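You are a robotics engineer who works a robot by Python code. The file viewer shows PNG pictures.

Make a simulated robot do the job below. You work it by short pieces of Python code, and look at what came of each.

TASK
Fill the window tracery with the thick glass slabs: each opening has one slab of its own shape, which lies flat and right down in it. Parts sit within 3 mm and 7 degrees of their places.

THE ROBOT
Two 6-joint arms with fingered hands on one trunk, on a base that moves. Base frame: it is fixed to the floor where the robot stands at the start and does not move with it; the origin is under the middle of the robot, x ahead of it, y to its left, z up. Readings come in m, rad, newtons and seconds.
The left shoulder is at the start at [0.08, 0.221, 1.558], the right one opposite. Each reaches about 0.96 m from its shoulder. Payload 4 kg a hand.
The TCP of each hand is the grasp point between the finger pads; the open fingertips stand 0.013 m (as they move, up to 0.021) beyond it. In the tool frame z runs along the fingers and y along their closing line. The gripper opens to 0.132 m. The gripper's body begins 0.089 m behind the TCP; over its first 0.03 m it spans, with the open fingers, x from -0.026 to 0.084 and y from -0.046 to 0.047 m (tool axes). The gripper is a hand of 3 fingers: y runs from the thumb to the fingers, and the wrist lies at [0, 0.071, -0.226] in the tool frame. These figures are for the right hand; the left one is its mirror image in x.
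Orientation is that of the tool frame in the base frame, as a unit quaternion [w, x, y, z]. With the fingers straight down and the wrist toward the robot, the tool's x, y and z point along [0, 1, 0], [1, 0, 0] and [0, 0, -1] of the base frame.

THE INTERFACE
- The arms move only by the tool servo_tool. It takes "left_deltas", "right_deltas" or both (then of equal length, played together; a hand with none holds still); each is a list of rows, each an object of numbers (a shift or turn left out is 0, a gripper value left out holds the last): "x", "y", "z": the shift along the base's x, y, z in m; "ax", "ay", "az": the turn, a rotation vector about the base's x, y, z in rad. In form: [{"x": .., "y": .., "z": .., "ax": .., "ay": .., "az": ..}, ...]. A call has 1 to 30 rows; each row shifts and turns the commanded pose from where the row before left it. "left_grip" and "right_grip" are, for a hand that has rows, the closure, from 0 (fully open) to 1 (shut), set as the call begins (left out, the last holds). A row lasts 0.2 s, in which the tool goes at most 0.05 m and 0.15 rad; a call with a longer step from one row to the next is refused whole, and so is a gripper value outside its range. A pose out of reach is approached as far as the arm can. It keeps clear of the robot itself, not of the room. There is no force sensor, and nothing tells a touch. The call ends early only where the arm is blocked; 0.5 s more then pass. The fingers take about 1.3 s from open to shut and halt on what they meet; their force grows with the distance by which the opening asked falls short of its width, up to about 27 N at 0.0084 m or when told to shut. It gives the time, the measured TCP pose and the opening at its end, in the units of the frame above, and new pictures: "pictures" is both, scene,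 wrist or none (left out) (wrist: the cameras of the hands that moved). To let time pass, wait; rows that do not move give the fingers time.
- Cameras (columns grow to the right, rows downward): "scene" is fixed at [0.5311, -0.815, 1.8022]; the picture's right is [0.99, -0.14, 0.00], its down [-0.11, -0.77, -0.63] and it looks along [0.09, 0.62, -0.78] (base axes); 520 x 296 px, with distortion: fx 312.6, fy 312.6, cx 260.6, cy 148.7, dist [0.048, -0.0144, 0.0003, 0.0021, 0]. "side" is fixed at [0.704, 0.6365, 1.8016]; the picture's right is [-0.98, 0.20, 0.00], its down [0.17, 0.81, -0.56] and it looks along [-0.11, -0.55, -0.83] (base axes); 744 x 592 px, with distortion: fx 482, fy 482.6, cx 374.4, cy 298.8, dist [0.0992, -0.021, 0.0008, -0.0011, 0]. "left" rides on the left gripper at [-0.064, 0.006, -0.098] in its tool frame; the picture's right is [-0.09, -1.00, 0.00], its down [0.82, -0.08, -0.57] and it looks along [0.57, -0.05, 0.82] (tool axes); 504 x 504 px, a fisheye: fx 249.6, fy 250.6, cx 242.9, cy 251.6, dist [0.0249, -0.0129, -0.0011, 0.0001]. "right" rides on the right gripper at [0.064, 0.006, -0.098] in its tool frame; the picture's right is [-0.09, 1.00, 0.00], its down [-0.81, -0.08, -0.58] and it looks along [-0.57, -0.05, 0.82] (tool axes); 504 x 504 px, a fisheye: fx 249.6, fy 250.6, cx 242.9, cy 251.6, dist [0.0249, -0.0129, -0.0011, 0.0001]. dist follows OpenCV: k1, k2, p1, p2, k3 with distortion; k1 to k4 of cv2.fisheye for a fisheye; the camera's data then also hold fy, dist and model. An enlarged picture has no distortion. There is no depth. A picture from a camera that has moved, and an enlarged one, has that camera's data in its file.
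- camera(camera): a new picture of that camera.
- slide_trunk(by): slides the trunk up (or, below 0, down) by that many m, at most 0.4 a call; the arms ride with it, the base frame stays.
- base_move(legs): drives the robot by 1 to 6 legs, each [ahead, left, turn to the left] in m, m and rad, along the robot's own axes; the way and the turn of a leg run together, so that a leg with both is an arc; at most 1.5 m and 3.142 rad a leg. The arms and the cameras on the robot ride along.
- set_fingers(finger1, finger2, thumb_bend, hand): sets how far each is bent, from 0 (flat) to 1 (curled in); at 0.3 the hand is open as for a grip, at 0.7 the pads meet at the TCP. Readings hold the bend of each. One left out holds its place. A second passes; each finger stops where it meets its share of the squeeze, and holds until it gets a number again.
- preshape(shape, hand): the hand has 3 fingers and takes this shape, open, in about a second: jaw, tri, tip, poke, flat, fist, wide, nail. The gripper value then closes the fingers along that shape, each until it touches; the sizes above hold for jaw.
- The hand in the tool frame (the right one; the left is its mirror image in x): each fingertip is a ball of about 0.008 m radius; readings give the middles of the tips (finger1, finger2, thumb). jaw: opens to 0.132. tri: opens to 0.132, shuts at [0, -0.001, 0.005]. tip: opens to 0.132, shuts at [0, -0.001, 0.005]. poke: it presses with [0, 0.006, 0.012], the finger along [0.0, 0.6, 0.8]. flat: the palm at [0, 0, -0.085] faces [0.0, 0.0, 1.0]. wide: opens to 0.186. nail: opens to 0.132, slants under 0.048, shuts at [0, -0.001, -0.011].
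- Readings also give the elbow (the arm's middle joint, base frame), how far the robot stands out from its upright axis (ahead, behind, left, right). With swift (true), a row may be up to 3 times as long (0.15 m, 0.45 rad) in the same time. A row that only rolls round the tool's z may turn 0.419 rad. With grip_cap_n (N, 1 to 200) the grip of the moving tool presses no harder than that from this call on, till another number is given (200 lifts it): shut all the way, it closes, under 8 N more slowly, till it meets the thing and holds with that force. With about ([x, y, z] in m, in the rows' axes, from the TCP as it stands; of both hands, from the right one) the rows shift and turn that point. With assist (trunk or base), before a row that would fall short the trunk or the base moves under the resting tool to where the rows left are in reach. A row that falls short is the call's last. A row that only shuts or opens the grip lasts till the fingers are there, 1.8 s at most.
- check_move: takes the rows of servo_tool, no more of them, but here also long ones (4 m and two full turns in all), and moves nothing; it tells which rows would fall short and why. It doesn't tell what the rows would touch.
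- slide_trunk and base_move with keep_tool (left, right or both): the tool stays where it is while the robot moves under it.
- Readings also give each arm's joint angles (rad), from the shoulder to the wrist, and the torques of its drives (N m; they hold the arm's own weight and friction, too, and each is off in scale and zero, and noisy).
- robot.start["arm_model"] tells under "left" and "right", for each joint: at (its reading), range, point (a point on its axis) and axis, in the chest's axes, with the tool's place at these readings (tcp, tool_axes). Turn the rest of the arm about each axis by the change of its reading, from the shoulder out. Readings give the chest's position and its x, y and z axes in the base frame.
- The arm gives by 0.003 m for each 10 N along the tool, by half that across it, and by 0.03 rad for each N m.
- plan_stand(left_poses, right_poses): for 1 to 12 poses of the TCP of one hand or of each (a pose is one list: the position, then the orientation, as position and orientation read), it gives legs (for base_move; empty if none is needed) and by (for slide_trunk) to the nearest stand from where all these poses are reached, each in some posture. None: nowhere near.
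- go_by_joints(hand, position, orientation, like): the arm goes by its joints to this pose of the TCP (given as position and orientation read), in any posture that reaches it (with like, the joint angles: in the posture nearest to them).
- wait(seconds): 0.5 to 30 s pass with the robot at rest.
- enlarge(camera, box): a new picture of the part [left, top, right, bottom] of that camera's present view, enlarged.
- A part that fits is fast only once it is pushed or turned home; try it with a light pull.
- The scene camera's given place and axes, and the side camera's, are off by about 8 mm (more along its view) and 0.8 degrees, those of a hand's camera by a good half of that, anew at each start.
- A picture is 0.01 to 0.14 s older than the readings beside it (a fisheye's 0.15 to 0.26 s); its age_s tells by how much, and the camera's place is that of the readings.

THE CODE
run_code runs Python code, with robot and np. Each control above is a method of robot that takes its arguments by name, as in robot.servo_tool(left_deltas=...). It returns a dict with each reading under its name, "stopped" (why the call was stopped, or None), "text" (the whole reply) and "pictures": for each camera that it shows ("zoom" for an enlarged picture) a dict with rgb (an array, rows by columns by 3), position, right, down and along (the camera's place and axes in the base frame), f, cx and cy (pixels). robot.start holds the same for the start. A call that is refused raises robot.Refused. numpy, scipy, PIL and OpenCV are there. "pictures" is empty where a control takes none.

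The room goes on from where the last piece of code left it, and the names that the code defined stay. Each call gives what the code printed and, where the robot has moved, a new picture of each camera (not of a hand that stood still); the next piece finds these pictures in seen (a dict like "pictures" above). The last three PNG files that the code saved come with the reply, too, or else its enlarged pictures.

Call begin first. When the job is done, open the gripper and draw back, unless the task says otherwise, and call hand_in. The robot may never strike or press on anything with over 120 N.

Request:
begin()

```text
The code runs in /workdir/runs/start0.
time_s: 0.0
left_position: [0.6449, 0.2247, 0.986]
left_orientation: [-0.002, 0.707, 0.707, 0.0]
left_width: 0.1319
left_shape: jaw
left_bend: [0.3, 0.3, 0.3]
left_fingertips: [[-0.0116, 0.0744, 0.0043], [0.0117, 0.0741, 0.0048], [-0.0002, -0.0754, 0.0038]]
left_joint angles: [0.007, 0.892, 0.0, 0.374, -0.005, -1.962, -0.007]
left_joint torques: [1.37, 21.06, 0.22, 7.66, -0.24, -0.58, 0.2]
left_elbow: [0.3952, 0.2215, 1.354]
right_position: [0.4445, -0.6317, 0.9413]
right_orientation: [-0.001, 0.707, 0.707, 0.0]
right_width: 0.1319
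right_shape: jaw
right_bend: [0.3, 0.3, 0.3]
right_fingertips: [[0.0114, 0.0735, 0.0043], [-0.0121, 0.0732, 0.0047], [0.0004, -0.0753, 0.0034]]
right_joint angles: [0.761, 0.73, 0.0, 0.548, -0.471, -1.796, -0.744]
right_joint torques: [-3.02, 22.51, 1.88, 6.05, -0.43, -0.58, 0.18]
right_elbow: [0.2822, -0.4126, 1.304]
trunk travel left (down, up): [-0.811, 0.029]
robot x, y, heading: [0.0007, 0.0026, 0.007]
stands out: [0.769, 0.29, 0.291, 0.687]
chest position: [0.0043, -0.0011, 1.5586]
chest axes: [[1.0, 0.0, -0.0034], [0.0, 1.0, 0.0012], [0.0034, -0.0012, 1.0]]
at 0 s; pictures: scene, right, left, side
```

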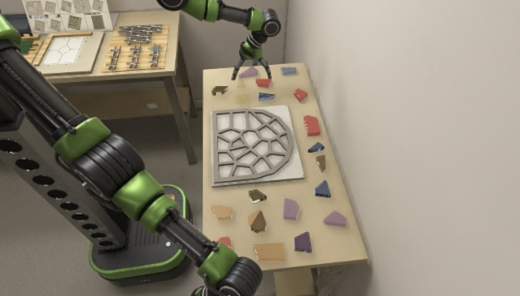

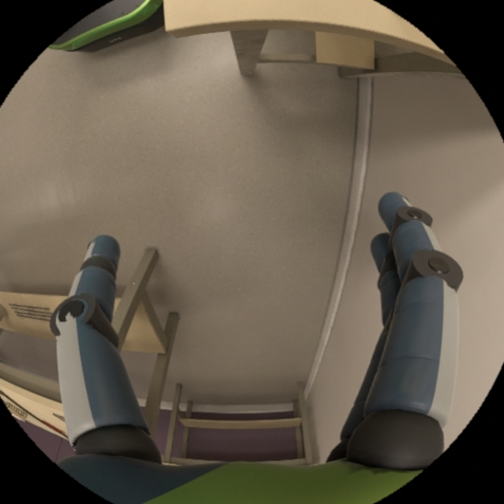

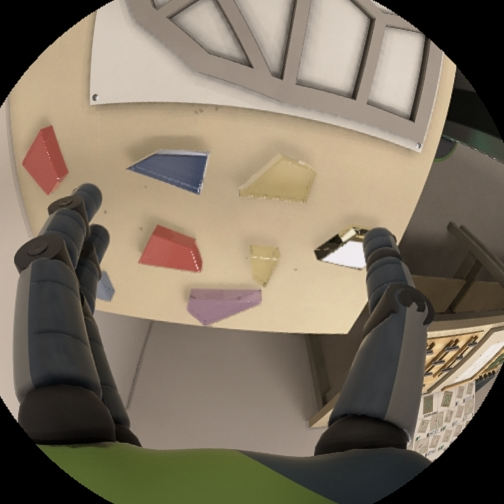

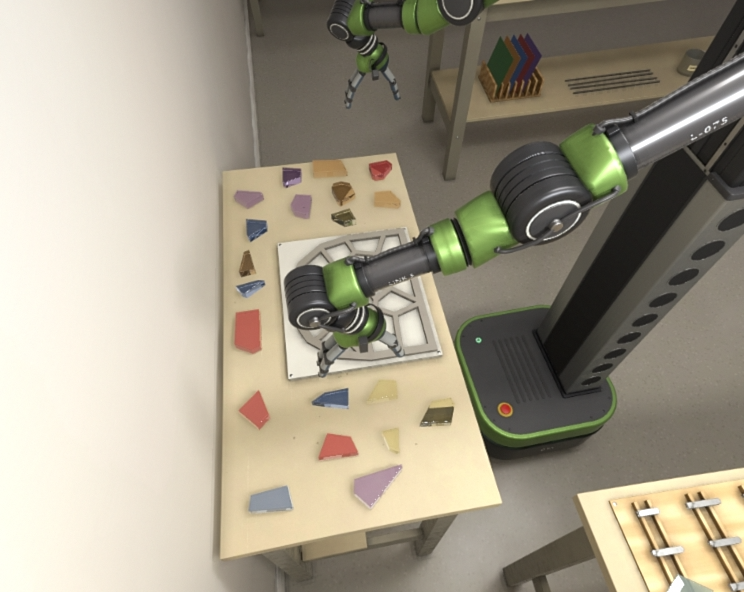

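```python
import json, time, os
print(robot.start.keys())
print(robot.start['arm_model'])
for k,v in robot.start['pictures'].items():
    print(k, {a:(b if a!='rgb' else b.shape) for a,b in v.items()})
r=robot.enlarge(camera='scene', box=[190,55,380,275])
print({a:(b if a!='rgb' else b.shape) for a,b in r['pictures']['zoom'].items()})
r=robot.enlarge(camera='scene', box=[205,95,310,195])
print({a:(b if a!='rgb' else b.shape) for a,b in r['pictures']['zoom'].items()})
print(r['text'])
```

```text
dict_keys(['stopped', 'text', 'time_s', 'left_position', 'left_orientation', 'left_width', 'left_shape', 'left_bend', 'left_fingertips', 'left_joint angles', 'left_joint torques', 'left_elbow', 'right_position', 'right_orientation', 'right_width', 'right_shape', 'right_bend', 'right_fingertips', 'right_joint angles', 'right_joint torques', 'right_elbow', 'trunk travel left (down, up)', 'robot x, y, heading', 'stands out', 'chest position', 'chest axes', 'pictures', 'arm_model'])
{'left': {'at': [0.00716, 0.89186, 0.0, 0.37385, -0.00471, -1.96175, -0.0075], 'range': [[-1.8675, 1.8675], [-1.15192, 2.16421], [0.0, 0.0], [0.03491, 2.56563], [-2.86234, 2.86234], [-2.00713, 2.00713], [-3.00197, 3.00197]], 'point': [[0.0744, 0.2227, 0.1037], [0.0747, 0.2226, 0.0001], [0.1625, 0.2232, -0.0702], [0.3911, 0.2246, -0.2048], [0.4843, 0.2252, -0.2735], [0.7063, 0.2267, -0.3427], [0.6616, 0.2266, -0.3965]], 'axis': [[-0.0034, 0.0012, 1.0], [0.0071, -1.0, 0.0012], [0.0, 0.0, 0.0], [0.0071, -1.0, 0.0012], [-0.9548, -0.0064, 0.2972], [0.0057, -1.0, -0.0034], [0.6387, 0.001, 0.7695]], 'slides': [False, False, False, False, False, False, False], 'tcp': [0.6368, 0.2264, -0.5686], 'tool_axes': [[0.0, 1.0, -0.0014], [1.0, 0.0, 0.0053], [0.0053, -0.0014, -1.0]]}, 'right': {'at': [0.76079, 0.7299, 0.0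, 0.54751, -0.47037, -1.79525, -0.74368], 'range': [[-1.8675, 1.8675], [-1.15192, 2.16421], [0.0, 0.0], [0.03491, 2.56563], [-2.86234, 2.86234], [-2.00713, 2.00713], [-3.00197, 3.00197]], 'point': [[0.0744, -0.2189, 0.1043], [0.0747, -0.219, 0.0006], [0.1294, -0.2708, -0.083], [0.2772, -0.4112, -0.2526], [0.3453, -0.476, -0.3203], [0.5068, -0.6296, -0.3869], [0.4621, -0.6296, -0.4407]], 'axis': [[0.0034, -0.0012, -1.0], [-0.6895, -0.7242, -0.0015], [0.0, 0.0, 0.0], [-0.6895, -0.7242, -0.0015], [0.6942, -0.6604, -0.2862], [-0.5211, -0.7355, 0.433], [-0.6385, -0.0007, -0.7696]], 'slides': [False, False, False, False, False, False, False], 'tcp': [0.4373, -0.6298, -0.6129], 'tool_axes': [[0.0002, 1.0, -0.0011], [1.0, -0.0002, 0.0056], [0.0056, -0.0011, -1.0]]}}
scene {'position': array([ 0.5311, -0.815 ,  1.8022]), 'right': array([ 0.9903, -0.139 ,  0.    ]), 'down': array([-0.1082, -0.7705, -0.6282]), 'along': array([ 0.0873,  0.6221, -0.778 ]), 'f': 312.6, 'cx': 260.6, 'cy': 148.7, 'fy': 312.6, 'dist': array([ 0.048 , -0.0144,  0.0003,  0.0021,  0.    ]), 'model': 'radial', 'age_s': 0.06, 'rgb': (296, 520, 3)}
right {'position': array([ 0.4494, -0.5692,  1.0378]), 'right': array([ 0.9956, -0.0935, -0.0019]), 'down': array([-0.0754, -0.8152,  0.5742]), 'along': array([-0.0552, -0.5715, -0.8187]), 'f': 249.6, 'cx': 242.9, 'cy': 251.6, 'fy': 250.6, 'dist': array([ 0.0249, -0.0129, -0.0011,  0.0001]), 'model': 'fisheye', 'age_s': 0.23, 'rgb': (504, 504, 3)}
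left {'position': array([0.6499, 0.1598, 1.0855]), 'right': array([-9.957e-01, -9.230e-02, -7.000e-04]), 'down': array([-0.0758,  0.8136,  0.5765]), 'along': array([-0.0527,  0.574 , -0.8172]), 'f': 249.6, 'cx': 242.9, 'cy': 251.6, 'fy': 250.6, 'dist': array([ 0.0249, -0.0129, -0.0011,  0.0001]), 'model': 'fisheye', 'age_s': 0.201, 'rgb': (504, 504, 3)}
side {'position': array([0.704 , 0.6365, 1.8016]), 'right': array([-0.9791,  0.2032,  0.    ]), 'down': array([ 0.1687,  0.8128, -0.5576]), 'along': array([-0.1133, -0.5459, -0.8301]), 'f': 482.0, 'cx': 374.4, 'cy': 298.8, 'fy': 482.6, 'dist': array([ 0.0992, -0.021 ,  0.0008, -0.0011,  0.    ]), 'model': 'radial', 'age_s': 0.065, 'rgb': (592, 744, 3)}
{'position': array([ 0.5311, -0.815 ,  1.8022]), 'right': array([ 0.9903, -0.139 ,  0.    ]), 'down': array([-0.1082, -0.7705, -0.6282]), 'along': array([ 0.0873,  0.6221, -0.778 ]), 'f': 422.4, 'cx': 227.6, 'cy': 126.0, 'age_s': 0.06, 'rgb': (295, 520, 3)}
{'position': array([ 0.5311, -0.815 ,  1.8022]), 'right': array([ 0.9903, -0.139 ,  0.    ]), 'down': array([-0.1082, -0.7705, -0.6282]), 'along': array([ 0.0873,  0.6221, -0.778 ]), 'f': 924.8, 'cx': 269.2, 'cy': 158.5, 'age_s': 0.06, 'rgb': (295, 520, 3)}
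2.96 times; it has an f, cx and cy of its own
at 0 s; pictures: 002_zoom.png, 003_zoom.png
```

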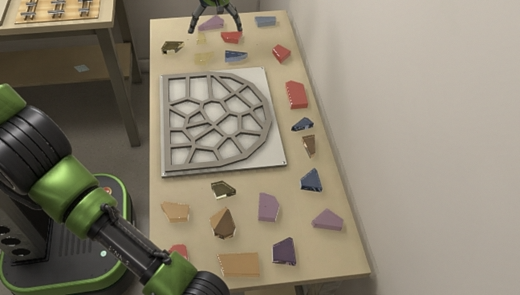

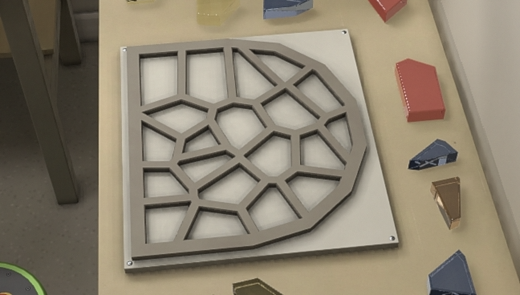

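```python
import cv2, pickle
from PIL import Image
from scipy.spatial.transform import Rotation as Rot
np.set_printoptions(precision=4, suppress=True, linewidth=160)
print(os.getcwd(), os.listdir('.'))
def q2R(q): return Rot.from_quat([q[1],q[2],q[3],q[0]]).as_matrix()
def R2q(R):
    q=Rot.from_matrix(R).as_quat(); return [q[3],q[0],q[1],q[2]]
def save(name,rgb): Image.fromarray(np.ascontiguousarray(rgb).astype(np.uint8)).save(name)
def camR(p): return np.array([p['right'],p['down'],p['along']]).T   # cam->base
def pix2ray(p,uv):
    uv=np.asarray(uv,float).reshape(-1,1,2)
    K=np.array([[p['f'],0,p['cx']],[0,p.get('fy',p['f']),p['cy']],[0,0,1]])
    if p.get('model')=='fisheye': n=cv2.fisheye.undistortPoints(uv,K,np.array(p['dist'],float))
    elif 'dist' in p: n=cv2.undistortPoints(uv,K,np.array(p['dist'],float))
    else: n=cv2.undistortPoints(uv,K,None)
    n=n.reshape(-1,2); d=np.c_[n,np.ones(len(n))]@camR(p).T
    return d/np.linalg.norm(d,axis=1,keepdims=True)
def tri(obs):
    A=np.zeros((3,3));b=np.zeros(3)
    for p,uv in obs:
        d=pix2ray(p,uv)[0];M=np.eye(3)-np.outer(d,d);A+=M;b+=M@p['position']
    return np.linalg.solve(A,b)
def onplane(p,uv,z):
    d=pix2ray(p,uv);t=(z-p['position'][2])/d[:,2];return p['position']+d*t[:,None]
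S=robot.start['pictures']
print(tri([(S['scene'],[302.5,177]),(S['side'],[280,243])]))
print(tri([(S['scene'],[287,106]),(S['side'],[291,375]),(S['left'],[95,98])]))
print(tri([(S['scene'],[213,110]),(S['side'],[438,353]),(S['left'],[419,147])]))
r=robot.enlarge(camera='side', box=[220,360,480,560])
r=robot.enlarge(camera='side', box=[220,140,420,300])
r=robot.enlarge(camera='left', box=[110,110,390,390])
print({a:(b if a!='rgb' else b.shape) for a,b in r['pictures']['zoom'].items()})
print(robot.check_move(left_deltas=[{'x':-0.25,'y':0.42,'z':0.05}])['text'])
```

```text
/workdir/runs/start0 ['now.json', '.link', '.new', '.mark', '.shown', 'printed.txt', 'pics']
[ 0.7733 -0.2061  0.8502]
[0.788  0.1632 0.8542]
[0.465  0.1775 0.8566]
{'position': array([0.6499, 0.1598, 1.0855]), 'right': array([-0.9957, -0.0923, -0.0007]), 'down': array([-0.0758,  0.8136,  0.5765]), 'along': array([-0.0527,  0.574 , -0.8172]), 'f': 353.1, 'cx': 235.6, 'cy': 255.6, 'age_s': 0.201, 'rgb': (504, 504, 3)}
left hand would fall short: row 1 (row 1: joint 5 at its end (1 is at the shoulder); short by 0.48 m and 0.0 rad; no clear posture reaches the last pose from here; it does with the base 0.071 m ahead and -0.071 to the left; it does with the tool turned by [0.192, -0.192, 0.0] rad about the base axes; with assist the robot looks for a place from which the rows are in reach)
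left fingertips at the last pose, as now bent (base frame): [[0.464, 0.633, 1.032], [0.464, 0.657, 1.032], [0.315, 0.645, 1.033]]
at 0 s; pictures: scene, side, 004_zoom.png, 005_zoom.png, 006_zoom.png
```

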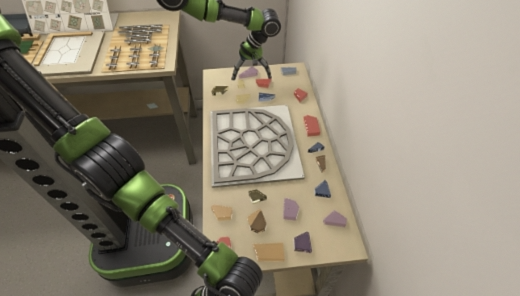

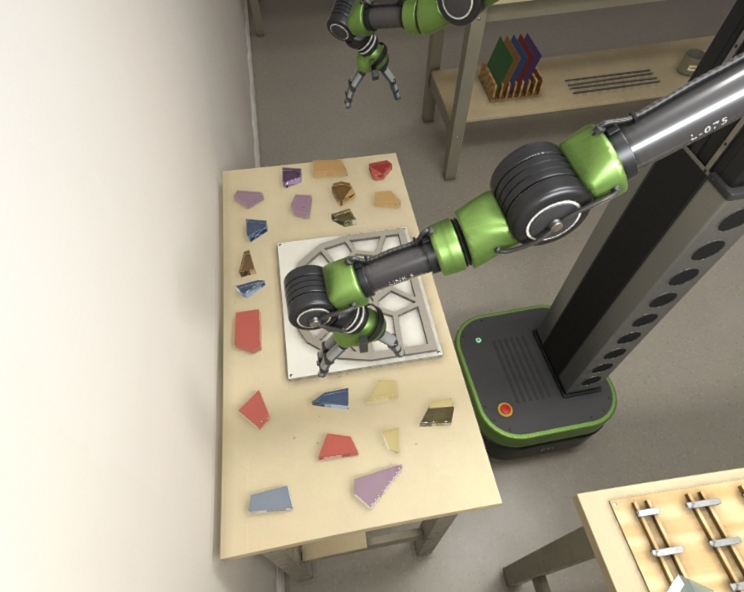

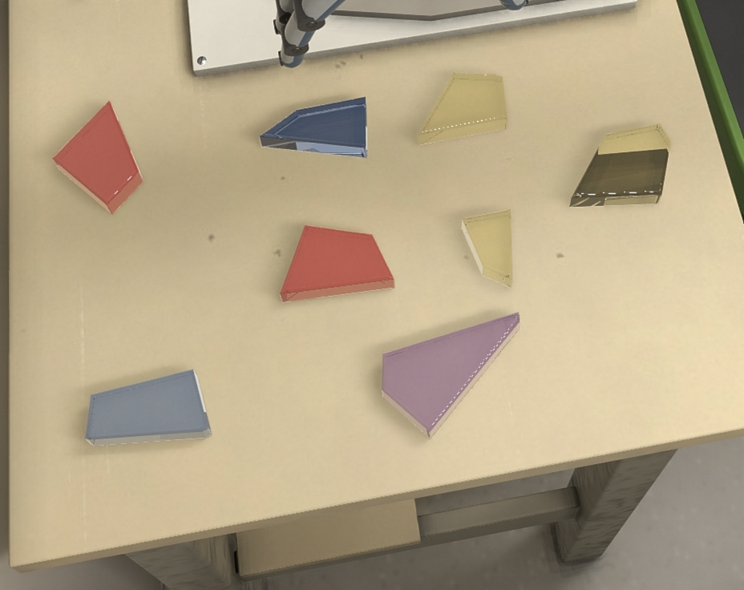

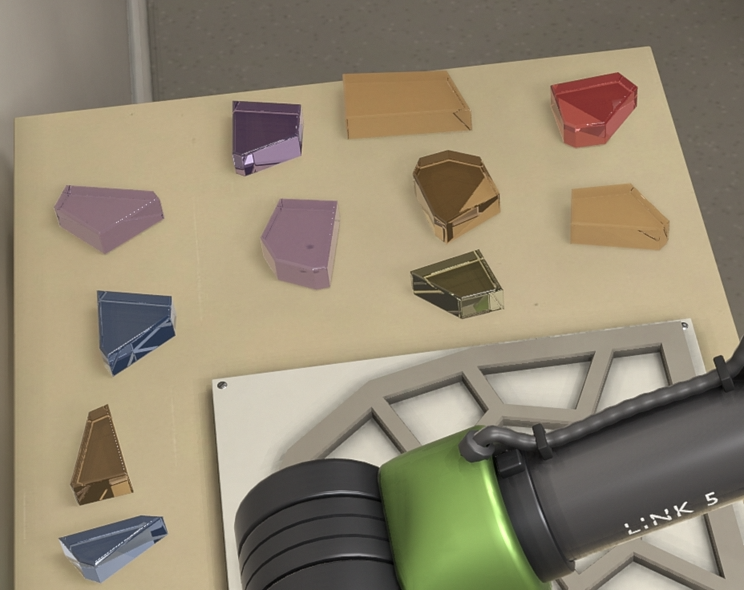

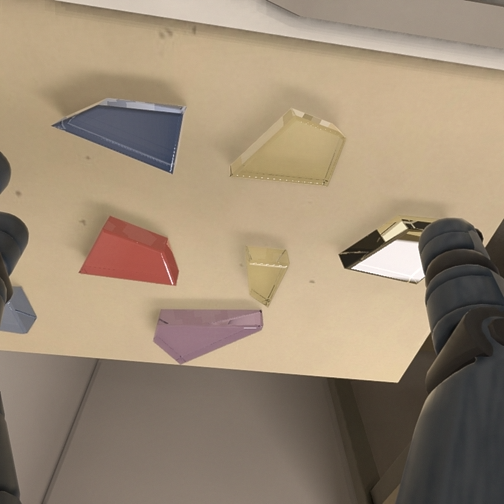

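```python
from scipy.optimize import least_squares
AM=robot.start['arm_model']
IDX=[0,1,3,4,5,6]
def fk_chest(h,q):
    m=AM[h];R=np.eye(3);t=np.zeros(3);pts=[]
    for i in IDX:
        a=np.array(m['axis'][i]);a=a/np.linalg.norm(a);p=np.array(m['point'][i])
        pts.append(R@p+t)
        Ri=Rot.from_rotvec(a*(q[i]-m['at'][i])).as_matrix()
        t=R@(p-Ri@p)+t;R=R@Ri
    T=np.array(m['tool_axes']).T
    return R@np.array(m['tcp'])+t, R@T, pts
def fk(h,q,cp,ca):
    p,R,pts=fk_chest(h,q);C=np.array(ca).T
    return C@p+cp, C@R,[C@x+cp for x in pts]
st=robot.start
for h in ['left','right']:
    p,R,_=fk(h,st[h+'_joint angles'],np.array(st['chest position']),st['chest axes']);print(p,st[h+'_position']);print(R)
R0=np.array([[0,1,0],[1,0,0],[0,0,-1.]])
def Rz(a): return Rot.from_rotvec([0,0,a]).as_matrix()
def Ryaw(deg): return Rz(np.radians(deg))@R0
def ik(h,p,R,q0,cp=None,ca=None):
    cp=np.array(st['chest position']) if cp is None else cp; ca=st['chest axes'] if ca is None else ca
    q0=np.array(q0,float)
    def f(x):
        q=np.zeros(7);q[IDX]=x;pp,RR,_=fk(h,q,cp,ca)
        return np.r_[pp-p,0.3*Rot.from_matrix(RR@R.T).as_rotvec()]
    s=least_squares(f,q0[IDX],method='lm')
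    q=np.zeros(7);q[IDX]=s.x
    return q,np.linalg.norm(s.fun)
def margin(h,q):
    r=np.array(AM[h]['range']);return np.min(np.minimum(q-r[:,0],r[:,1]-q)[IDX])
for h,p in [('left',[0.62,0,0.87]),('left',[0.5,0.3,0.87]),('left',[0.85,0.3,0.87])]:
    print(h,p)
    for sg in (1,-1):
        q=st[h+'_joint angles']
        for y in range(0,sg*271,sg*30):
            q,e=ik(h,np.array(p),Ryaw(y),q);print(y,q.round(2),round(e,4),round(margin(h,q),2))
```

```text
[0.6392 0.226  0.9882] [0.6449, 0.2247, 0.986]
[[-0.0001  1.      0.0019]
 [ 1.      0.0001  0.0004]
 [ 0.0004  0.0019 -1.    ]]
[ 0.4394 -0.6304  0.9437] [0.4445, -0.6317, 0.9413]
[[ 0.0003  1.      0.0017]
 [ 1.     -0.0003 -0.0001]
 [-0.0001  0.0017 -1.    ]]
left [0.62, 0, 0.87]
0 [-0.35  0.84  0.    0.21  0.22 -1.59  0.29] 0.0628 0.18
30 [-0.3   0.82  0.    0.21  0.49 -1.46  0.66] 0.0501 0.18
60 [-0.28  0.8   0.    0.21  0.71 -1.25  1.01] 0.0298 0.18
90 [-0.27  0.78  0.    0.21  0.85 -0.96  1.35] 0.0061 0.18
120 [-0.31  0.55  0.    0.64  0.68 -0.76  2.  ] 0.0 0.61
150 [-0.37  0.47  0.    0.78  0.19 -0.56  2.87] 0.0 0.14
180 [-0.44  0.49  0.    0.74 -0.48 -0.64  3.88] 0.0 -0.88
210 [-0.49  0.64  0.    0.48 -0.79 -0.87  4.61] 0.0 -1.61
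240 [-0.51  0.79  0.    0.21 -0.79 -1.11  5.11] 0.0176 -2.1
270 [-0.49  0.81  0.    0.21 -0.61 -1.36  5.44] 0.0403 -2.44
0 [-0.35  0.84  0.    0.21  0.22 -1.59  0.29] 0.0628 0.18
-30 [-0.4   0.84  0.    0.21 -0.08 -1.62 -0.1 ] 0.0654 0.18
-60 [-0.45  0.83  0.    0.21 -0.37 -1.54 -0.49] 0.0574 0.18
-90 [-0.49  0.81  0.    0.21 -0.61 -1.36 -0.84] 0.0403 0.18
-120 [-0.51  0.79  0.    0.21 -0.79 -1.11 -1.18] 0.0176 0.18
-150 [-0.49  0.64  0.    0.48 -0.79 -0.87 -1.68] 0.0 0.44
-180 [-0.44  0.49  0.    0.74 -0.48 -0.64 -2.4 ] 0.0 0.6
-210 [-0.37  0.47  0.    0.78  0.19 -0.56 -3.42] 0.0 -0.42
-240 [-0.31  0.55  0.    0.64  0.68 -0.76 -4.28] 0.0 -1.28
-270 [-0.27  0.78  0.    0.21  0.85 -0.96 -4.94] 0.0061 -1.94
left [0.5, 0.3, 0.87]
0 [ 0.16  0.4   0.    0.89 -0.11 -1.98 -0.17] 0.0 0.03
30 [ 0.23  0.39  0.    0.9   0.2  -1.96  0.3 ] 0.0 0.04
60 [ 0.3   0.32  0.    1.01  0.47 -1.85  0.76] 0.0 0.16
90 [ 0.34  0.22  0.    1.15  0.65 -1.63  1.18] 0.0 0.38
120 [ 0.35  0.11  0.    1.29  0.71 -1.33  1.6 ] 0.0 0.68
150 [ 0.31  0.02  0.    1.4   0.6  -1.    2.09] 0.0 0.91
180 [ 0.22 -0.03  0.    1.46  0.21 -0.75  2.82] 0.0 0.18
210 [ 0.12 -0.02  0.    1.45 -0.36 -0.8   3.71] 0.0 -0.71
240 [ 0.04  0.04  0.    1.37 -0.66 -1.09  4.36] 0.0 -1.36
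270 [ 0.02  0.14  0.    1.25 -0.71 -1.42  4.81] 0.0 -1.81
0 [ 0.16  0.4   0.    0.89 -0.11 -1.98 -0.17] 0.0 0.03
-30 [ 0.09  0.35  0.    0.97 -0.4  -1.89 -0.63] 0.0 0.12
-60 [ 0.04  0.25  0.    1.1  -0.61 -1.7  -1.06] 0.0 0.3
-90 [ 0.02  0.14  0.    1.25 -0.71 -1.42 -1.47] 0.0 0.58
-120 [ 0.04  0.04  0.    1.37 -0.66 -1.09 -1.93] 0.0 0.91
-150 [ 0.12 -0.02  0.    1.45 -0.36 -0.8  -2.57] 0.0 0.43
-180 [ 0.22 -0.03  0.    1.46  0.21 -0.75 -3.46] 0.0 -0.46
-210 [ 0.31  0.02  0.    1.4   0.6  -1.   -4.2 ] 0.0 -1.19
-240 [ 0.35  0.11  0.    1.29  0.71 -1.33 -4.69] 0.0 -1.69
-270 [ 0.34  0.22  0.    1.15  0.65 -1.63 -5.1 ] 0.0 -2.1
left [0.85, 0.3, 0.87]
0 [ 0.09  0.93  0.    0.21 -0.06 -1.48 -0.08] 0.1971 0.18
30 [ 0.13  0.93  0.    0.21  0.25 -1.45  0.32] 0.1937 0.18
60 [ 0.16  0.92  0.    0.21  0.52 -1.31  0.69] 0.1805 0.18
90 [ 0.18  0.9   0.    0.21  0.74 -1.08  1.03] 0.1604 0.18
120 [ 0.17  0.88  0.    0.21  0.88 -0.8   1.37] 0.1384 0.18
150 [ 0.15  0.86  0.    0.21  0.87 -0.49  1.81] 0.1204 0.18
180 [ 0.11  0.86  0.    0.21  0.26 -0.25  2.8 ] 0.1118 0.18
210 [ 0.07  0.86  0.    0.21 -0.76 -0.38  4.22] 0.1156 -1.21
240 [ 0.04  0.87  0.    0.21 -0.9  -0.68  4.76] 0.1306 -1.76
270 [ 0.03  0.89  0.    0.21 -0.8  -0.98  5.12] 0.1518 -2.12
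0 [ 0.09  0.93  0.    0.21 -0.06 -1.48 -0.08] 0.1971 0.18
-30 [ 0.06  0.93  0.    0.21 -0.36 -1.4  -0.47] 0.1896 0.18
-60 [ 0.03  0.91  0.    0.21 -0.61 -1.23 -0.83] 0.1732 0.18
-90 [ 0.03  0.89  0.    0.21 -0.8  -0.98 -1.16] 0.1518 0.18
-120 [ 0.04  0.87  0.    0.21 -0.9  -0.68 -1.52] 0.1306 0.18
-150 [ 0.07  0.86  0.    0.21 -0.76 -0.38 -2.07] 0.1156 0.18
-180 [ 0.11  0.86  0.    0.21  0.26 -0.25 -3.48] 0.1118 -0.48
-210 [ 0.15  0.86  0.    0.21  0.87 -0.49 -4.48] 0.1204 -1.48
-240 [ 0.17  0.88  0.    0.21  0.88 -0.8  -4.91] 0.1384 -1.91
-270 [ 0.18  0.9   0.    0.21  0.74 -1.08 -5.25] 0.1604 -2.25
at 0 s; pictures: none, as the robot has not moved
```

```python
def yawrange(h,p,dz,dx=0,dy=0,mg=0.06):
    cp=np.array(st['chest position'])+[dx,dy,dz]
    out=[]
    for sg in (1,-1):
        q=np.array(st['left_joint angles'])*[0,1,1,1,0,1,0]; q[3]=0.9;q[1]=0.6
        ok=[]
        for y in range(0,sg*231,sg*15):
            q2,e=ik(h,np.array(p),Ryaw(y),q,cp)
            if e<1e-4:
                q=q2
                if margin(h,q)>mg and q[3]>0.35: ok.append(y)
        out+=ok
    out=sorted(set(out));segs=[]
    for y in out:
        if segs and y-segs[-1][1]==15: segs[-1][1]=y
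        else: segs.append([y,y])
    return segs
t=time.time()
for dz in (-0.1,-0.2,-0.3):
    print('dz',dz)
    for p in ([0.5,0,0.87],[0.72,-0.1,0.87],[0.72,0.1,0.87],[0.5,0.3,0.87],[0.83,0.3,0.87],[0.83,0.0,0.87],[0.62,0,0.98]):
        print(p,yawrange('left',p,dz))
print(time.time()-t)
```

```text
dz -0.1
[0.5, 0, 0.87] [[-195, -105], [45, 135]]
[0.72, -0.1, 0.87] []
[0.72, 0.1, 0.87] [[-180, -135], [120, 150]]
[0.5, 0.3, 0.87] [[-150, -75], [90, 180]]
[0.83, 0.3, 0.87] []
[0.83, 0.0, 0.87] []
[0.62, 0, 0.98] [[-180, -105], [60, 135]]
dz -0.2
[0.5, 0, 0.87] [[-195, -120], [75, 135]]
[0.72, -0.1, 0.87] [[-195, -165], [120, 135]]
[0.72, 0.1, 0.87] [[-180, -90], [75, 150]]
[0.5, 0.3, 0.87] [[-150, -90], [105, 180]]
[0.83, 0.3, 0.87] []
[0.83, 0.0, 0.87] []
[0.62, 0, 0.98] [[-180, -120], [75, 135]]
dz -0.3
[0.5, 0, 0.87] [[-180, -150], [90, 135]]
[0.72, -0.1, 0.87] [[-195, -135]]
[0.72, 0.1, 0.87] [[-165, -90], [75, 150]]
[0.5, 0.3, 0.87] [[-150, -105], [135, 165]]
[0.83, 0.3, 0.87] [[-165, -150], [150, 165]]
[0.83, 0.0, 0.87] []
[0.62, 0, 0.98] [[-180, -150], [105, 135]]
37.31176424026489
at 0 s; pictures: none, as the robot has not moved
```

```python
lib = r'''
import numpy as np, cv2, pickle, time, os
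from PIL import Image
from scipy.spatial.transform import Rotation as Rot
def rod(a,t):
    K=np.array([[0,-a[2],a[1]],[a[2],0,-a[0]],[-a[1],a[0],0]]);return np.eye(3)+np.sin(t)*K+(1-np.cos(t))*K@K
def rv(R): return Rot.from_matrix(R).as_rotvec()
def rvm(v): return Rot.from_rotvec(v).as_matrix()
def wrap(a): return (a+np.pi)%(2*np.pi)-np.pi
def wrapd(a): return (a+180)%360-180
_M={}
for h in ('left','right'):
    m=AM[h];ax=np.array(m['axis'],float)[IDX];ax/=np.linalg.norm(ax,axis=1,keepdims=True)
    T=np.array(m['tool_axes']).T;U,_,V=np.linalg.svd(T);T=U@V
    pt=np.array(m['point'],float)[IDX]
    _M[h]=dict(ax=ax,pt=pt,at=np.array(m['at'])[IDX],tcp=np.array(m['tcp']),T=T,w=T.T@(pt[4]-np.array(m['tcp'])),rng=np.array(m['range'])[IDX])
def _sub1(a,u,v):
    u=u-a*(a@u);v=v-a*(a@v);return np.arctan2(a@np.cross(u,v),u@v)
def ika(h,p,R,cp,ca=np.eye(3)):
    # analytic IK, elbow up, wrist pitch negative; returns 7 joints or None
    m=_M[h];C=np.array(ca).T;p=C.T@(np.array(p)-cp);R=C.T@R
    ax,pt,at=m['ax'],m['pt'],m['at'];w=p+R@m['w'];s=pt[1]
    t1=_sub1(ax[0],pt[4]-s,w-s);R1=rod(ax[0],t1);w1=R1.T@(w-s)
    u=pt[2]-s;f=pt[4]-pt[2];a=ax[1];u=u-a*(a@u);f=f-a*(a@f)
    l1=np.linalg.norm(u);l2=np.linalg.norm(f);c=(w1@w1-l1*l1-l2*l2)/(2*l1*l2)
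    if abs(c)>1: return None
    t3=np.arccos(c)-_sub1(a,u,f);t2=_sub1(a,u+rod(a,t3)@f,w1)
    R3=R1@rod(a,t2+t3);W=R3.T@R@m['T'].T
    z=W@ax[5];pit=np.arccos(np.clip(ax[3]@z,-1,1));pit0=np.arccos(ax[3]@ax[5])
    t5=pit0-pit
    t4=_sub1(ax[3],rod(ax[4],t5)@ax[5],z)
    Wr=(rod(ax[3],t4)@rod(ax[4],t5)).T@W;t6=_sub1(ax[5],ax[4],Wr@ax[4])
    q=np.zeros(7);q[IDX]=wrap(at+np.array([t1,t2,t3,t4,t5,t6]));return q
def marg(h,q):
    if q is None: return -1.
    r=_M[h]['rng'];x=q[IDX];return float(min(np.min(np.minimum(x-r[:,0],r[:,1]-x)),q[3]-0.33,abs(q[5])-0.15))
ST={'r':robot.start}
def upd(r):
    if 'left_position' in r: ST['r']=r
    return r
def pose(h): r=ST['r'];return np.array(r[h+'_position']),q2R(r[h+'_orientation'])
def chest(): r=ST['r'];return np.array(r['chest position']),np.array(r['chest axes'])
def joints(h): return np.array(ST['r'][h+'_joint angles'])
def yawof(R): return np.degrees(np.arctan2(R[1,1],R[0,1]))
def rows_to(p0,R0_,p1,R1_,step=0.04,astep=0.12,nmin=1):
    d=np.array(p1)-p0;w=rv(R1_@R0_.T)
    n=int(max(nmin,np.ceil(np.linalg.norm(d)/step),np.ceil(np.linalg.norm(w)/astep)))
    return [dict(zip(('x','y','z','ax','ay','az'),map(float,np.r_[d,w]/n))) for _ in range(n)]
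def pathmarg(h,p,R,rows):
    cp,ca=chest();ms=[];ql=None
    for r in rows:
        p=p+[r['x'],r['y'],r['z']];R=rvm([r['ax'],r['ay'],r['az']])@R;q=ika(h,p,R,cp,ca);m=marg(h,q)
        if q is not None and ql is not None and np.abs(q-ql).max()>1.0: m=-2
        ms.append(m);ql=q
    return ms
def servo(h,rows,**kw):
    for i in range(0,len(rows),30):
        r=upd(robot.servo_tool(**{h+'_deltas':rows[i:i+30]},**kw))
        if r['stopped']: print('STOPPED',r['stopped']);raise RuntimeError(r['text'])
    return r
def move(h,way,step=0.04,astep=0.12,check=True,mm=0.02,**kw):
    # way: list of (p,R)
    p,R=pose(h);rows=[];pp,RR=p,R
    for p1,R1 in way:
        R1=RR if R1 is None else R1
        rows+=rows_to(pp,RR,p1,R1,step,astep);pp,RR=np.array(p1,float),R1
    if check:
        ms=pathmarg(h,p,R,rows)
        if min(ms)<mm: raise RuntimeError('margin '+str(np.round(ms,2)))
    r=servo(h,rows,**kw);p,R=pose(h)
    return np.r_[(p-pp)*1000,np.degrees(rv(R@RR.T))]
'''
open('lib1.py','w').write(lib);exec(lib)
cp,ca=chest()
for h in ('left','right'):
    print(ika(h,*pose(h),cp,ca),joints(h))
print(ika('left',[0.5,0.3,0.87],Ryaw(-120),cp,ca))
print(onplane(S['side'],[[578,495],[744,468],[500,503],[221,557],[396,153],[224,171]],0.845))
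# yaw map vs radius and height under the shoulder
for zz in (0.84,0.87,0.92,0.97,1.05,1.15):
    print('z',zz)
    for rr in (0.3,0.4,0.5,0.6,0.7):
        s=''.join('#' if marg('left',ika('left',[0.079+rr,0.2215,zz],Ryaw(y),cp,ca))>0.04 else '.' for y in range(0,181,10))
        print('  ',rr,s)
```

```text
None [ 0.007  0.892  0.     0.374 -0.005 -1.962 -0.007]
[ 0.7563  0.7881  0.      0.4284 -0.4644 -1.746  -0.7131] [ 0.761  0.73   0.     0.548 -0.471 -1.796 -0.744]
[ 0.0448  0.0428  0.      1.3736 -0.6558 -1.0931 -1.9258]
[[ 0.2952  0.5074  0.845 ]
 [-0.0218  0.516   0.845 ]
 [ 0.4395  0.4942  0.845 ]
 [ 0.939   0.4755  0.845 ]
 [ 0.4047 -0.4895  0.845 ]
 [ 0.9042 -0.5096  0.845 ]]
z 0.84
   0.3 ...###############.
   0.4 ##################.
   0.5 ........##########.
   0.6 ...................
   0.7 ...................
z 0.87
   0.3 .....#############.
   0.4 ....##############.
   0.5 .....#############.
   0.6 ..............####.
   0.7 ...................
z 0.92
   0.3 .......###########.
   0.4 ......############.
   0.5 ..################.
   0.6 ...........#######.
   0.7 ...................
z 0.97
   0.3 ........##########.
   0.4 ........##########.
   0.5 ......############.
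   0.6 ........##########.
   0.7 ...................
z 1.05
   0.3 ..........########.
   0.4 .........#########.
   0.5 ........##########.
   0.6 .....#############.
   0.7 .............#####.
z 1.15
   0.3 ............#####..
   0.4 ............#####..
   0.5 ..........#######..
   0.6 .........########..
   0.7 ..........########.
at 0 s; pictures: none, as the robot has not moved
```

```python
p,R=pose('left')
rows=rows_to(p,R,[0.62,0.26,0.98],Ryaw(70))+rows_to(np.array([0.62,0.26,0.98]),Ryaw(70),[0.45,0.57,1.02],Ryaw(150))
print(len(rows),np.round(pathmarg('left',p,R,rows),2))
c=robot.check_move(left_deltas=rows);print(c['text']);print([k for k in c if k not in st])
```

```text
23 [-1.   -1.    0.06  0.04  0.03  0.03  0.04  0.06  0.09  0.12  0.15  0.15  0.15  0.16  0.17  0.19  0.21  0.23  0.26  0.28  0.31  0.34  0.38]
every row is in reach
left fingertips at the last pose, as now bent (base frame): [[0.387, 0.617, 1.017], [0.375, 0.597, 1.017], [0.51, 0.532, 1.017]]
['every row is in reach', 'left fingertips at the last pose, as now bent (base frame)']
at 0 s; pictures: scene, side
```

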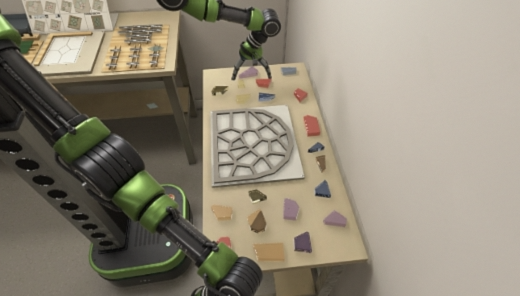

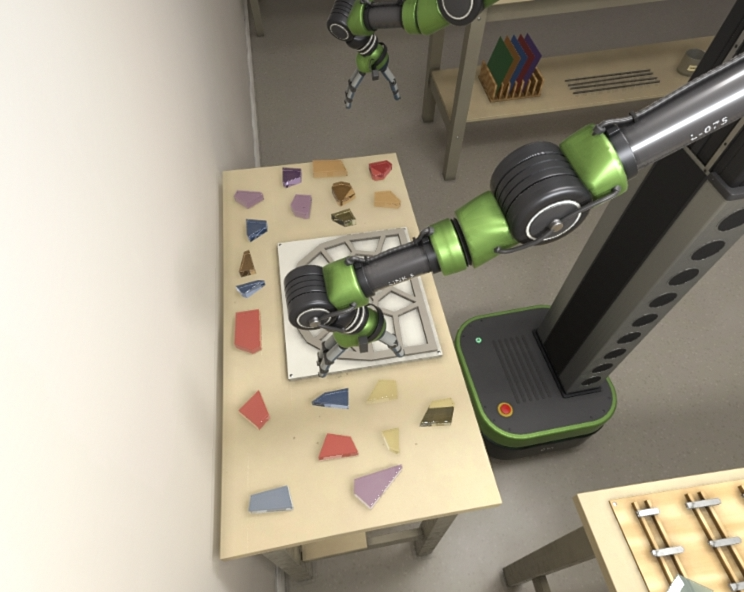

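```python
LOG=[]
def logst():
    r=ST['r'];LOG.append({k:v for k,v in r.items() if k not in('pictures','text','arm_model')})
logst()
t=time.time();r=servo('left',rows);logst();print(r['text'],time.time()-t)
def zoom(cam,box):
    return robot.enlarge(camera=cam,box=[int(b) for b in box])['pictures']['zoom']
t=time.time()
z=zoom('side',[270,222,450,385]);print(time.time()-t,z['f'],z['rgb'].shape)
```

```text
time_s: 6.0
left_position: [0.4452, 0.5691, 1.0221]
left_orientation: [0.002, -0.499, 0.867, 0.002]
left_width: 0.1319
left_shape: jaw
left_bend: [0.3, 0.3, 0.3]
left_fingertips: [[-0.0116, 0.0744, 0.0043], [0.0117, 0.0741, 0.0048], [-0.0002, -0.0754, 0.0038]]
left_joint angles: [0.904, 0.291, 0.0, 1.501, 0.691, -1.646, 1.815]
left_joint torques: [2.2, 13.1, 0.07, 9.62, 0.31, 0.19, 0.25]
left_elbow: [0.17, 0.3331, 1.2088]
right_position: [0.4427, -0.6309, 0.941]
right_orientation: [-0.001, 0.707, 0.707, 0.0]
right_width: 0.1319
right_shape: jaw
right_bend: [0.3, 0.3, 0.3]
right_fingertips: [[0.0114, 0.0735, 0.0043], [-0.0121, 0.0732, 0.0047], [0.0004, -0.0753, 0.0034]]
right_joint angles: [0.761, 0.738, 0.0, 0.531, -0.469, -1.791, -0.74]
right_joint torques: [-3.1, 23.13, 1.17, 5.99, -0.41, -0.66, 0.22]
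right_elbow: [0.2826, -0.4153, 1.3056]
left joints allow a turn about the tool's z of: [0.524, -1.047]
trunk travel left (down, up): [-0.811, 0.029]
robot x, y, heading: [0.0007, 0.0026, 0.007]
stands out: [0.581, 0.29, 0.667, 0.687]
chest position: [0.0029, -0.0014, 1.5587]
chest axes: [[1.0, 0.0, -0.0024], [0.0, 1.0, 0.0003], [0.0024, -0.0003, 1.0]] 6.232280254364014
1.9445550441741943 1752.6 (590, 744, 3)
at 6 s; pictures: scene, left, side, 012_zoom.png
```

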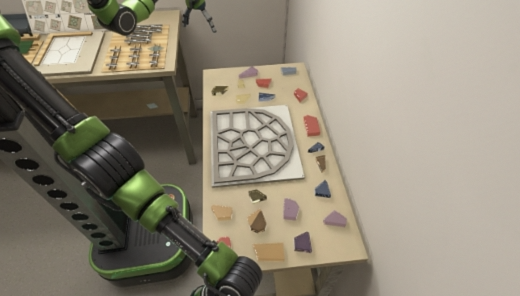

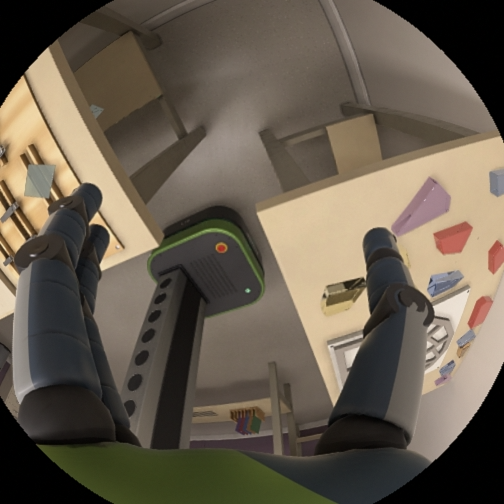

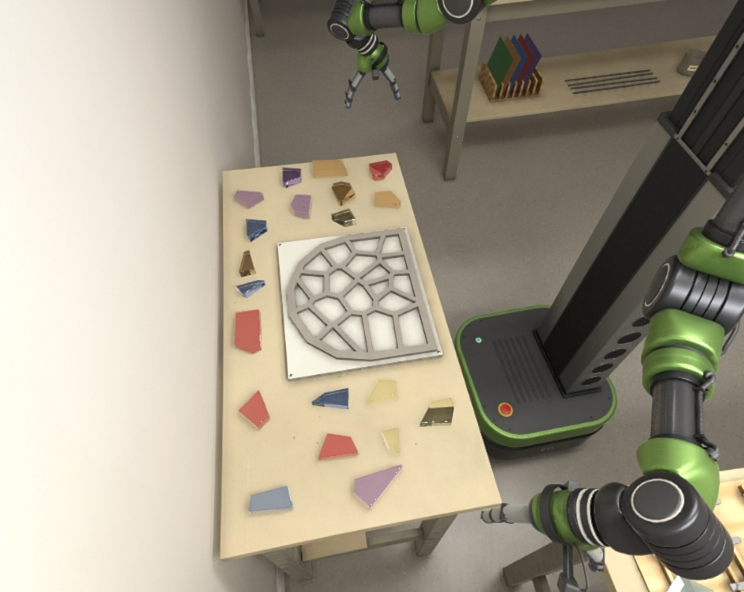

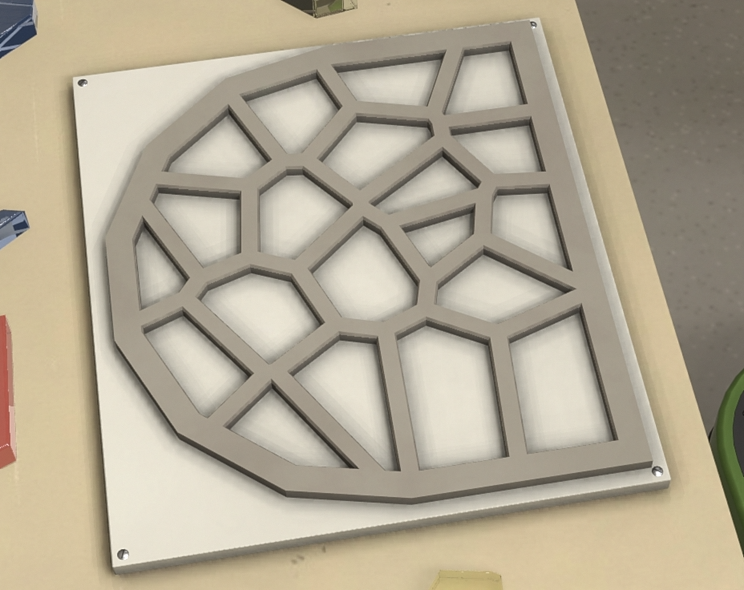

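```python
def tiles(cam,x0,y0,x1,y1,w,h,ov=0.15):
    nx=int(np.ceil((x1-x0-w)/(w*(1-ov))))+1;ny=int(np.ceil((y1-y0-h)/(h*(1-ov))))+1
    out=[]
    for y in np.linspace(y0,y1-h,ny):
        for x in np.linspace(x0,x1-w,nx):
            out.append(zoom(cam,[x,y,x+w,y+h]))
    return out
t=time.time()
T0={'side':tiles('side',225,150,470,520,112,89),'scene':tiles('scene',203,60,355,268,80,45)}
print(time.time()-t,[len(v) for v in T0.values()],T0['side'][0]['f'],T0['scene'][0]['f'])
pickle.dump(T0,open('T0.pkl','wb'))
def proj(p,X):
    c=(np.asarray(X,float)-p['position'])@camR(p)
    x=c[...,0]/c[...,2];y=c[...,1]/c[...,2]
    if p.get('model')=='fisheye':
        r=np.hypot(c[...,0],c[...,1])+1e-12;th=np.arctan2(r,c[...,2]);k=p['dist'];td=th*(1+k[0]*th**2+k[1]*th**4+k[2]*th**6+k[3]*th**8);x=c[...,0]/r*td;y=c[...,1]/r*td
    elif 'dist' in p:
        k1,k2,p1,p2,k3=p['dist'];r2=x*x+y*y;s=1+k1*r2+k2*r2*r2+k3*r2**3
        x,y=x*s+2*p1*x*y+p2*(r2+2*x*x),y*s+p1*(r2+2*y*y)+2*p2*x*y
    return np.stack([p['f']*x+p['cx'],p.get('fy',p['f'])*y+p['cy']],-1)
# ortho picture: image right = -y, image up = +x
def ortho(ps,z,x0,x1,y0,y1,res):
    xs=np.arange(x1,x0,-res);ys=np.arange(y1,y0,-res)
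    X=np.stack(np.broadcast_arrays(xs[:,None],ys[None,:],z),-1)
    acc=np.zeros(X.shape);W=np.zeros(X.shape[:2])
    for p in ps:
        uv=proj(p,X).astype(np.float32);H,Wd=p['rgb'].shape[:2]
        w=np.clip(np.minimum(np.minimum(uv[...,0],Wd-1-uv[...,0]),np.minimum(uv[...,1],H-1-uv[...,1])),0,None)**2
        w=w*(((X-p['position'])@p['along'])>0)
        if w.max()==0: continue
        acc+=cv2.remap(p['rgb'],uv[...,0],uv[...,1],cv2.INTER_CUBIC)*w[...,None];W+=w
    return (acc/np.maximum(W,1e-9)[...,None]).clip(0,255).astype(np.uint8)
save('o1.png',ortho(T0['side'],0.865,0.39,0.95,-0.52,0.5,0.0006))
save('o2.png',ortho(T0['scene'],0.865,0.39,0.95,-0.52,0.5,0.0006))
```

```text
44.25149703025818 [15, 18] 3226.6 2034.6
at 6 s; pictures: o1.png, o2.png
```

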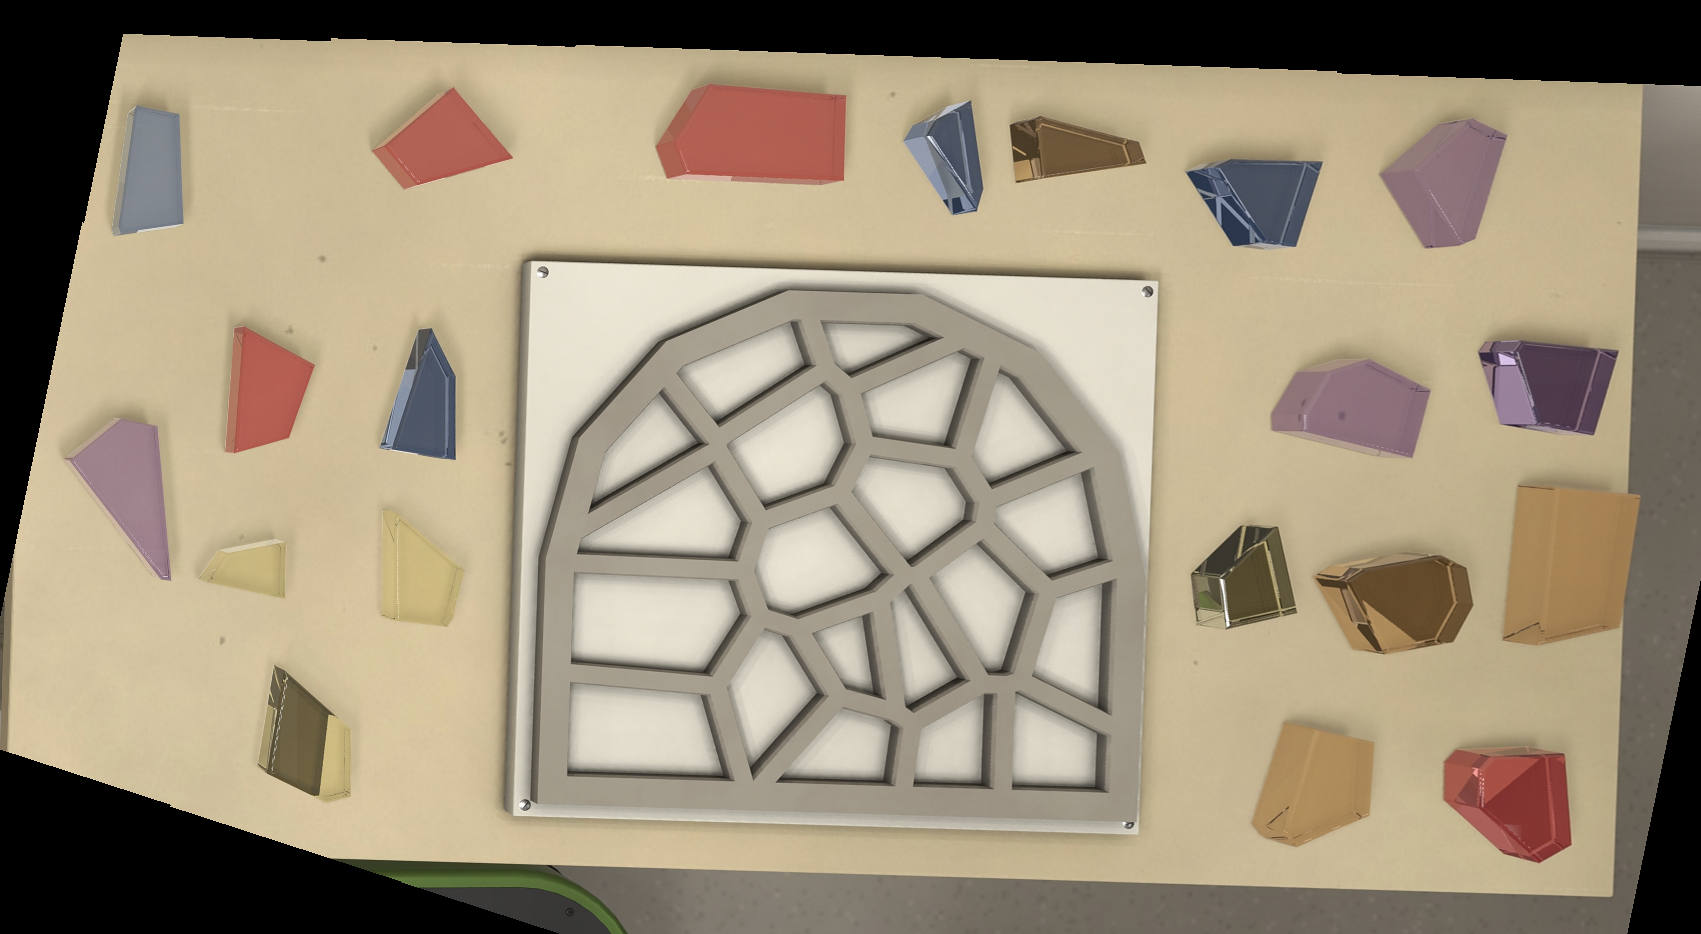

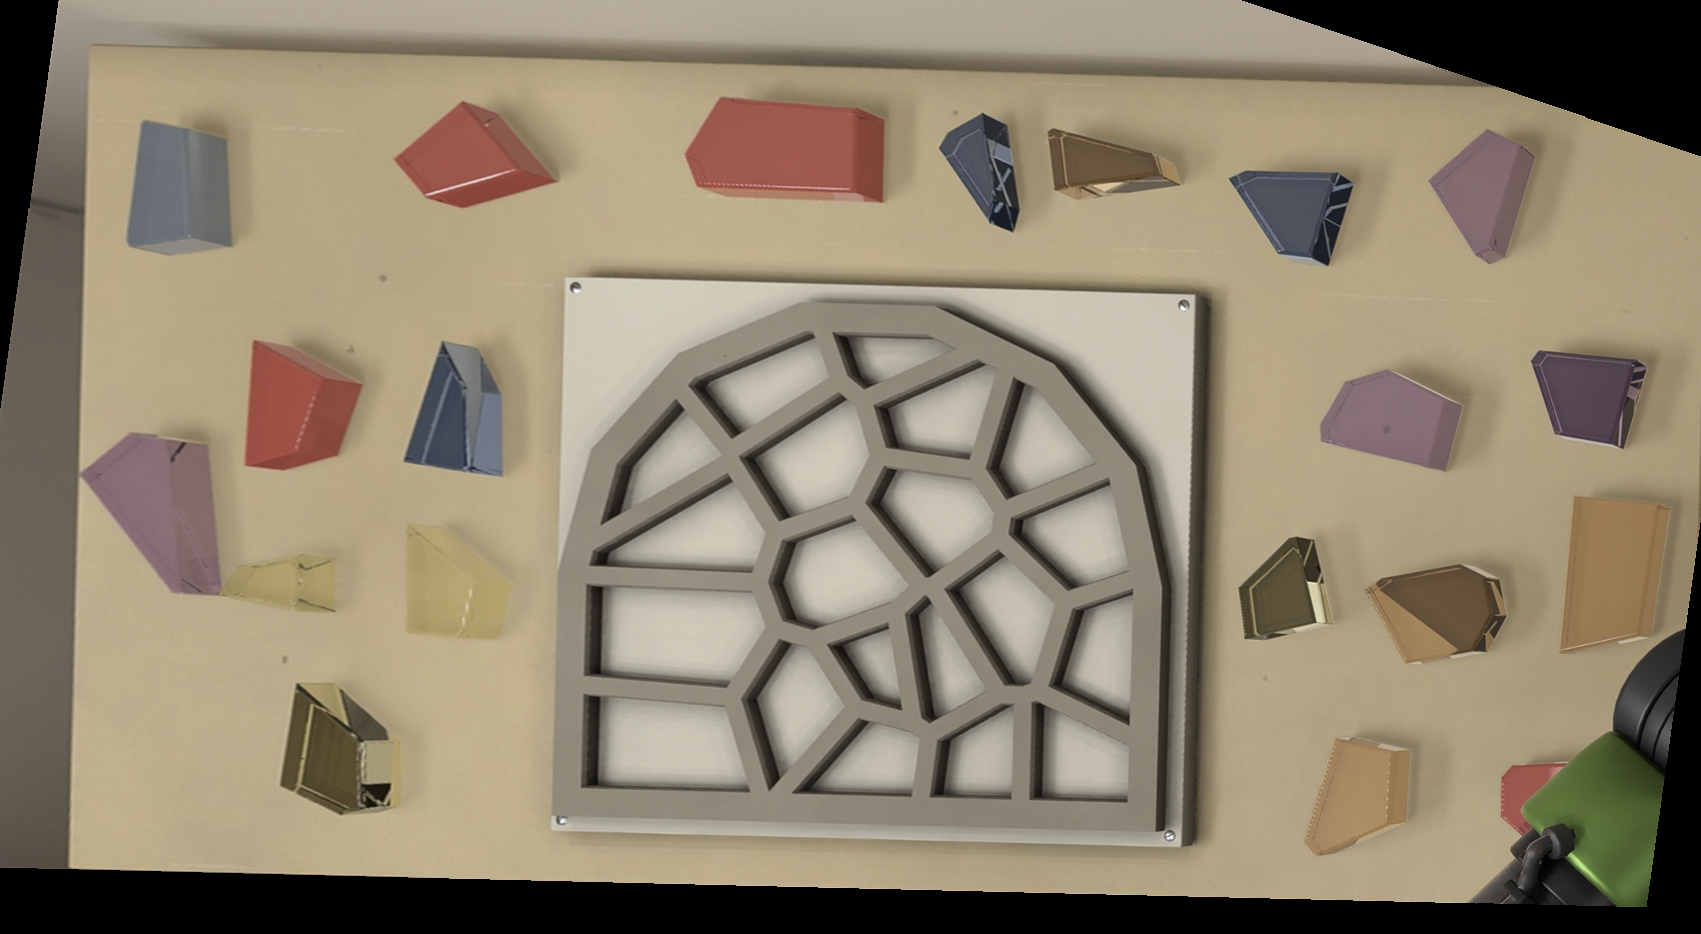

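```python
def camintool(h,p):
    P,R=pose(h);return R.T@(p['position']-P),R.T@camR(p)
c=robot.camera(camera='left');pl=c['pictures']['left'];print(c['text'])
print(camintool('left',pl))
p0=S['left'];R=q2R(st['left_orientation']);print(R.T@(p0['position']-st['left_position']),R.T@camR(p0))
z1=zoom('left',[130,60,400,330]);z2=zoom('side',[250,480,480,592])
z3=zoom('right',[100,0,420,200])
```

```text
taken
(array([-0.0631,  0.0054, -0.0986]), array([[-0.0908,  0.8152,  0.572 ],
       [-0.9959, -0.0744, -0.0519],
       [ 0.0002, -0.5745,  0.8186]]))
[-0.0646  0.0047 -0.0997] [[-0.0923  0.8152  0.5717]
 [-0.9957 -0.0774 -0.0504]
 [ 0.0033 -0.574   0.819 ]]
at 6 s; pictures: 048_zoom.png, 049_zoom.png, 050_zoom.png
```

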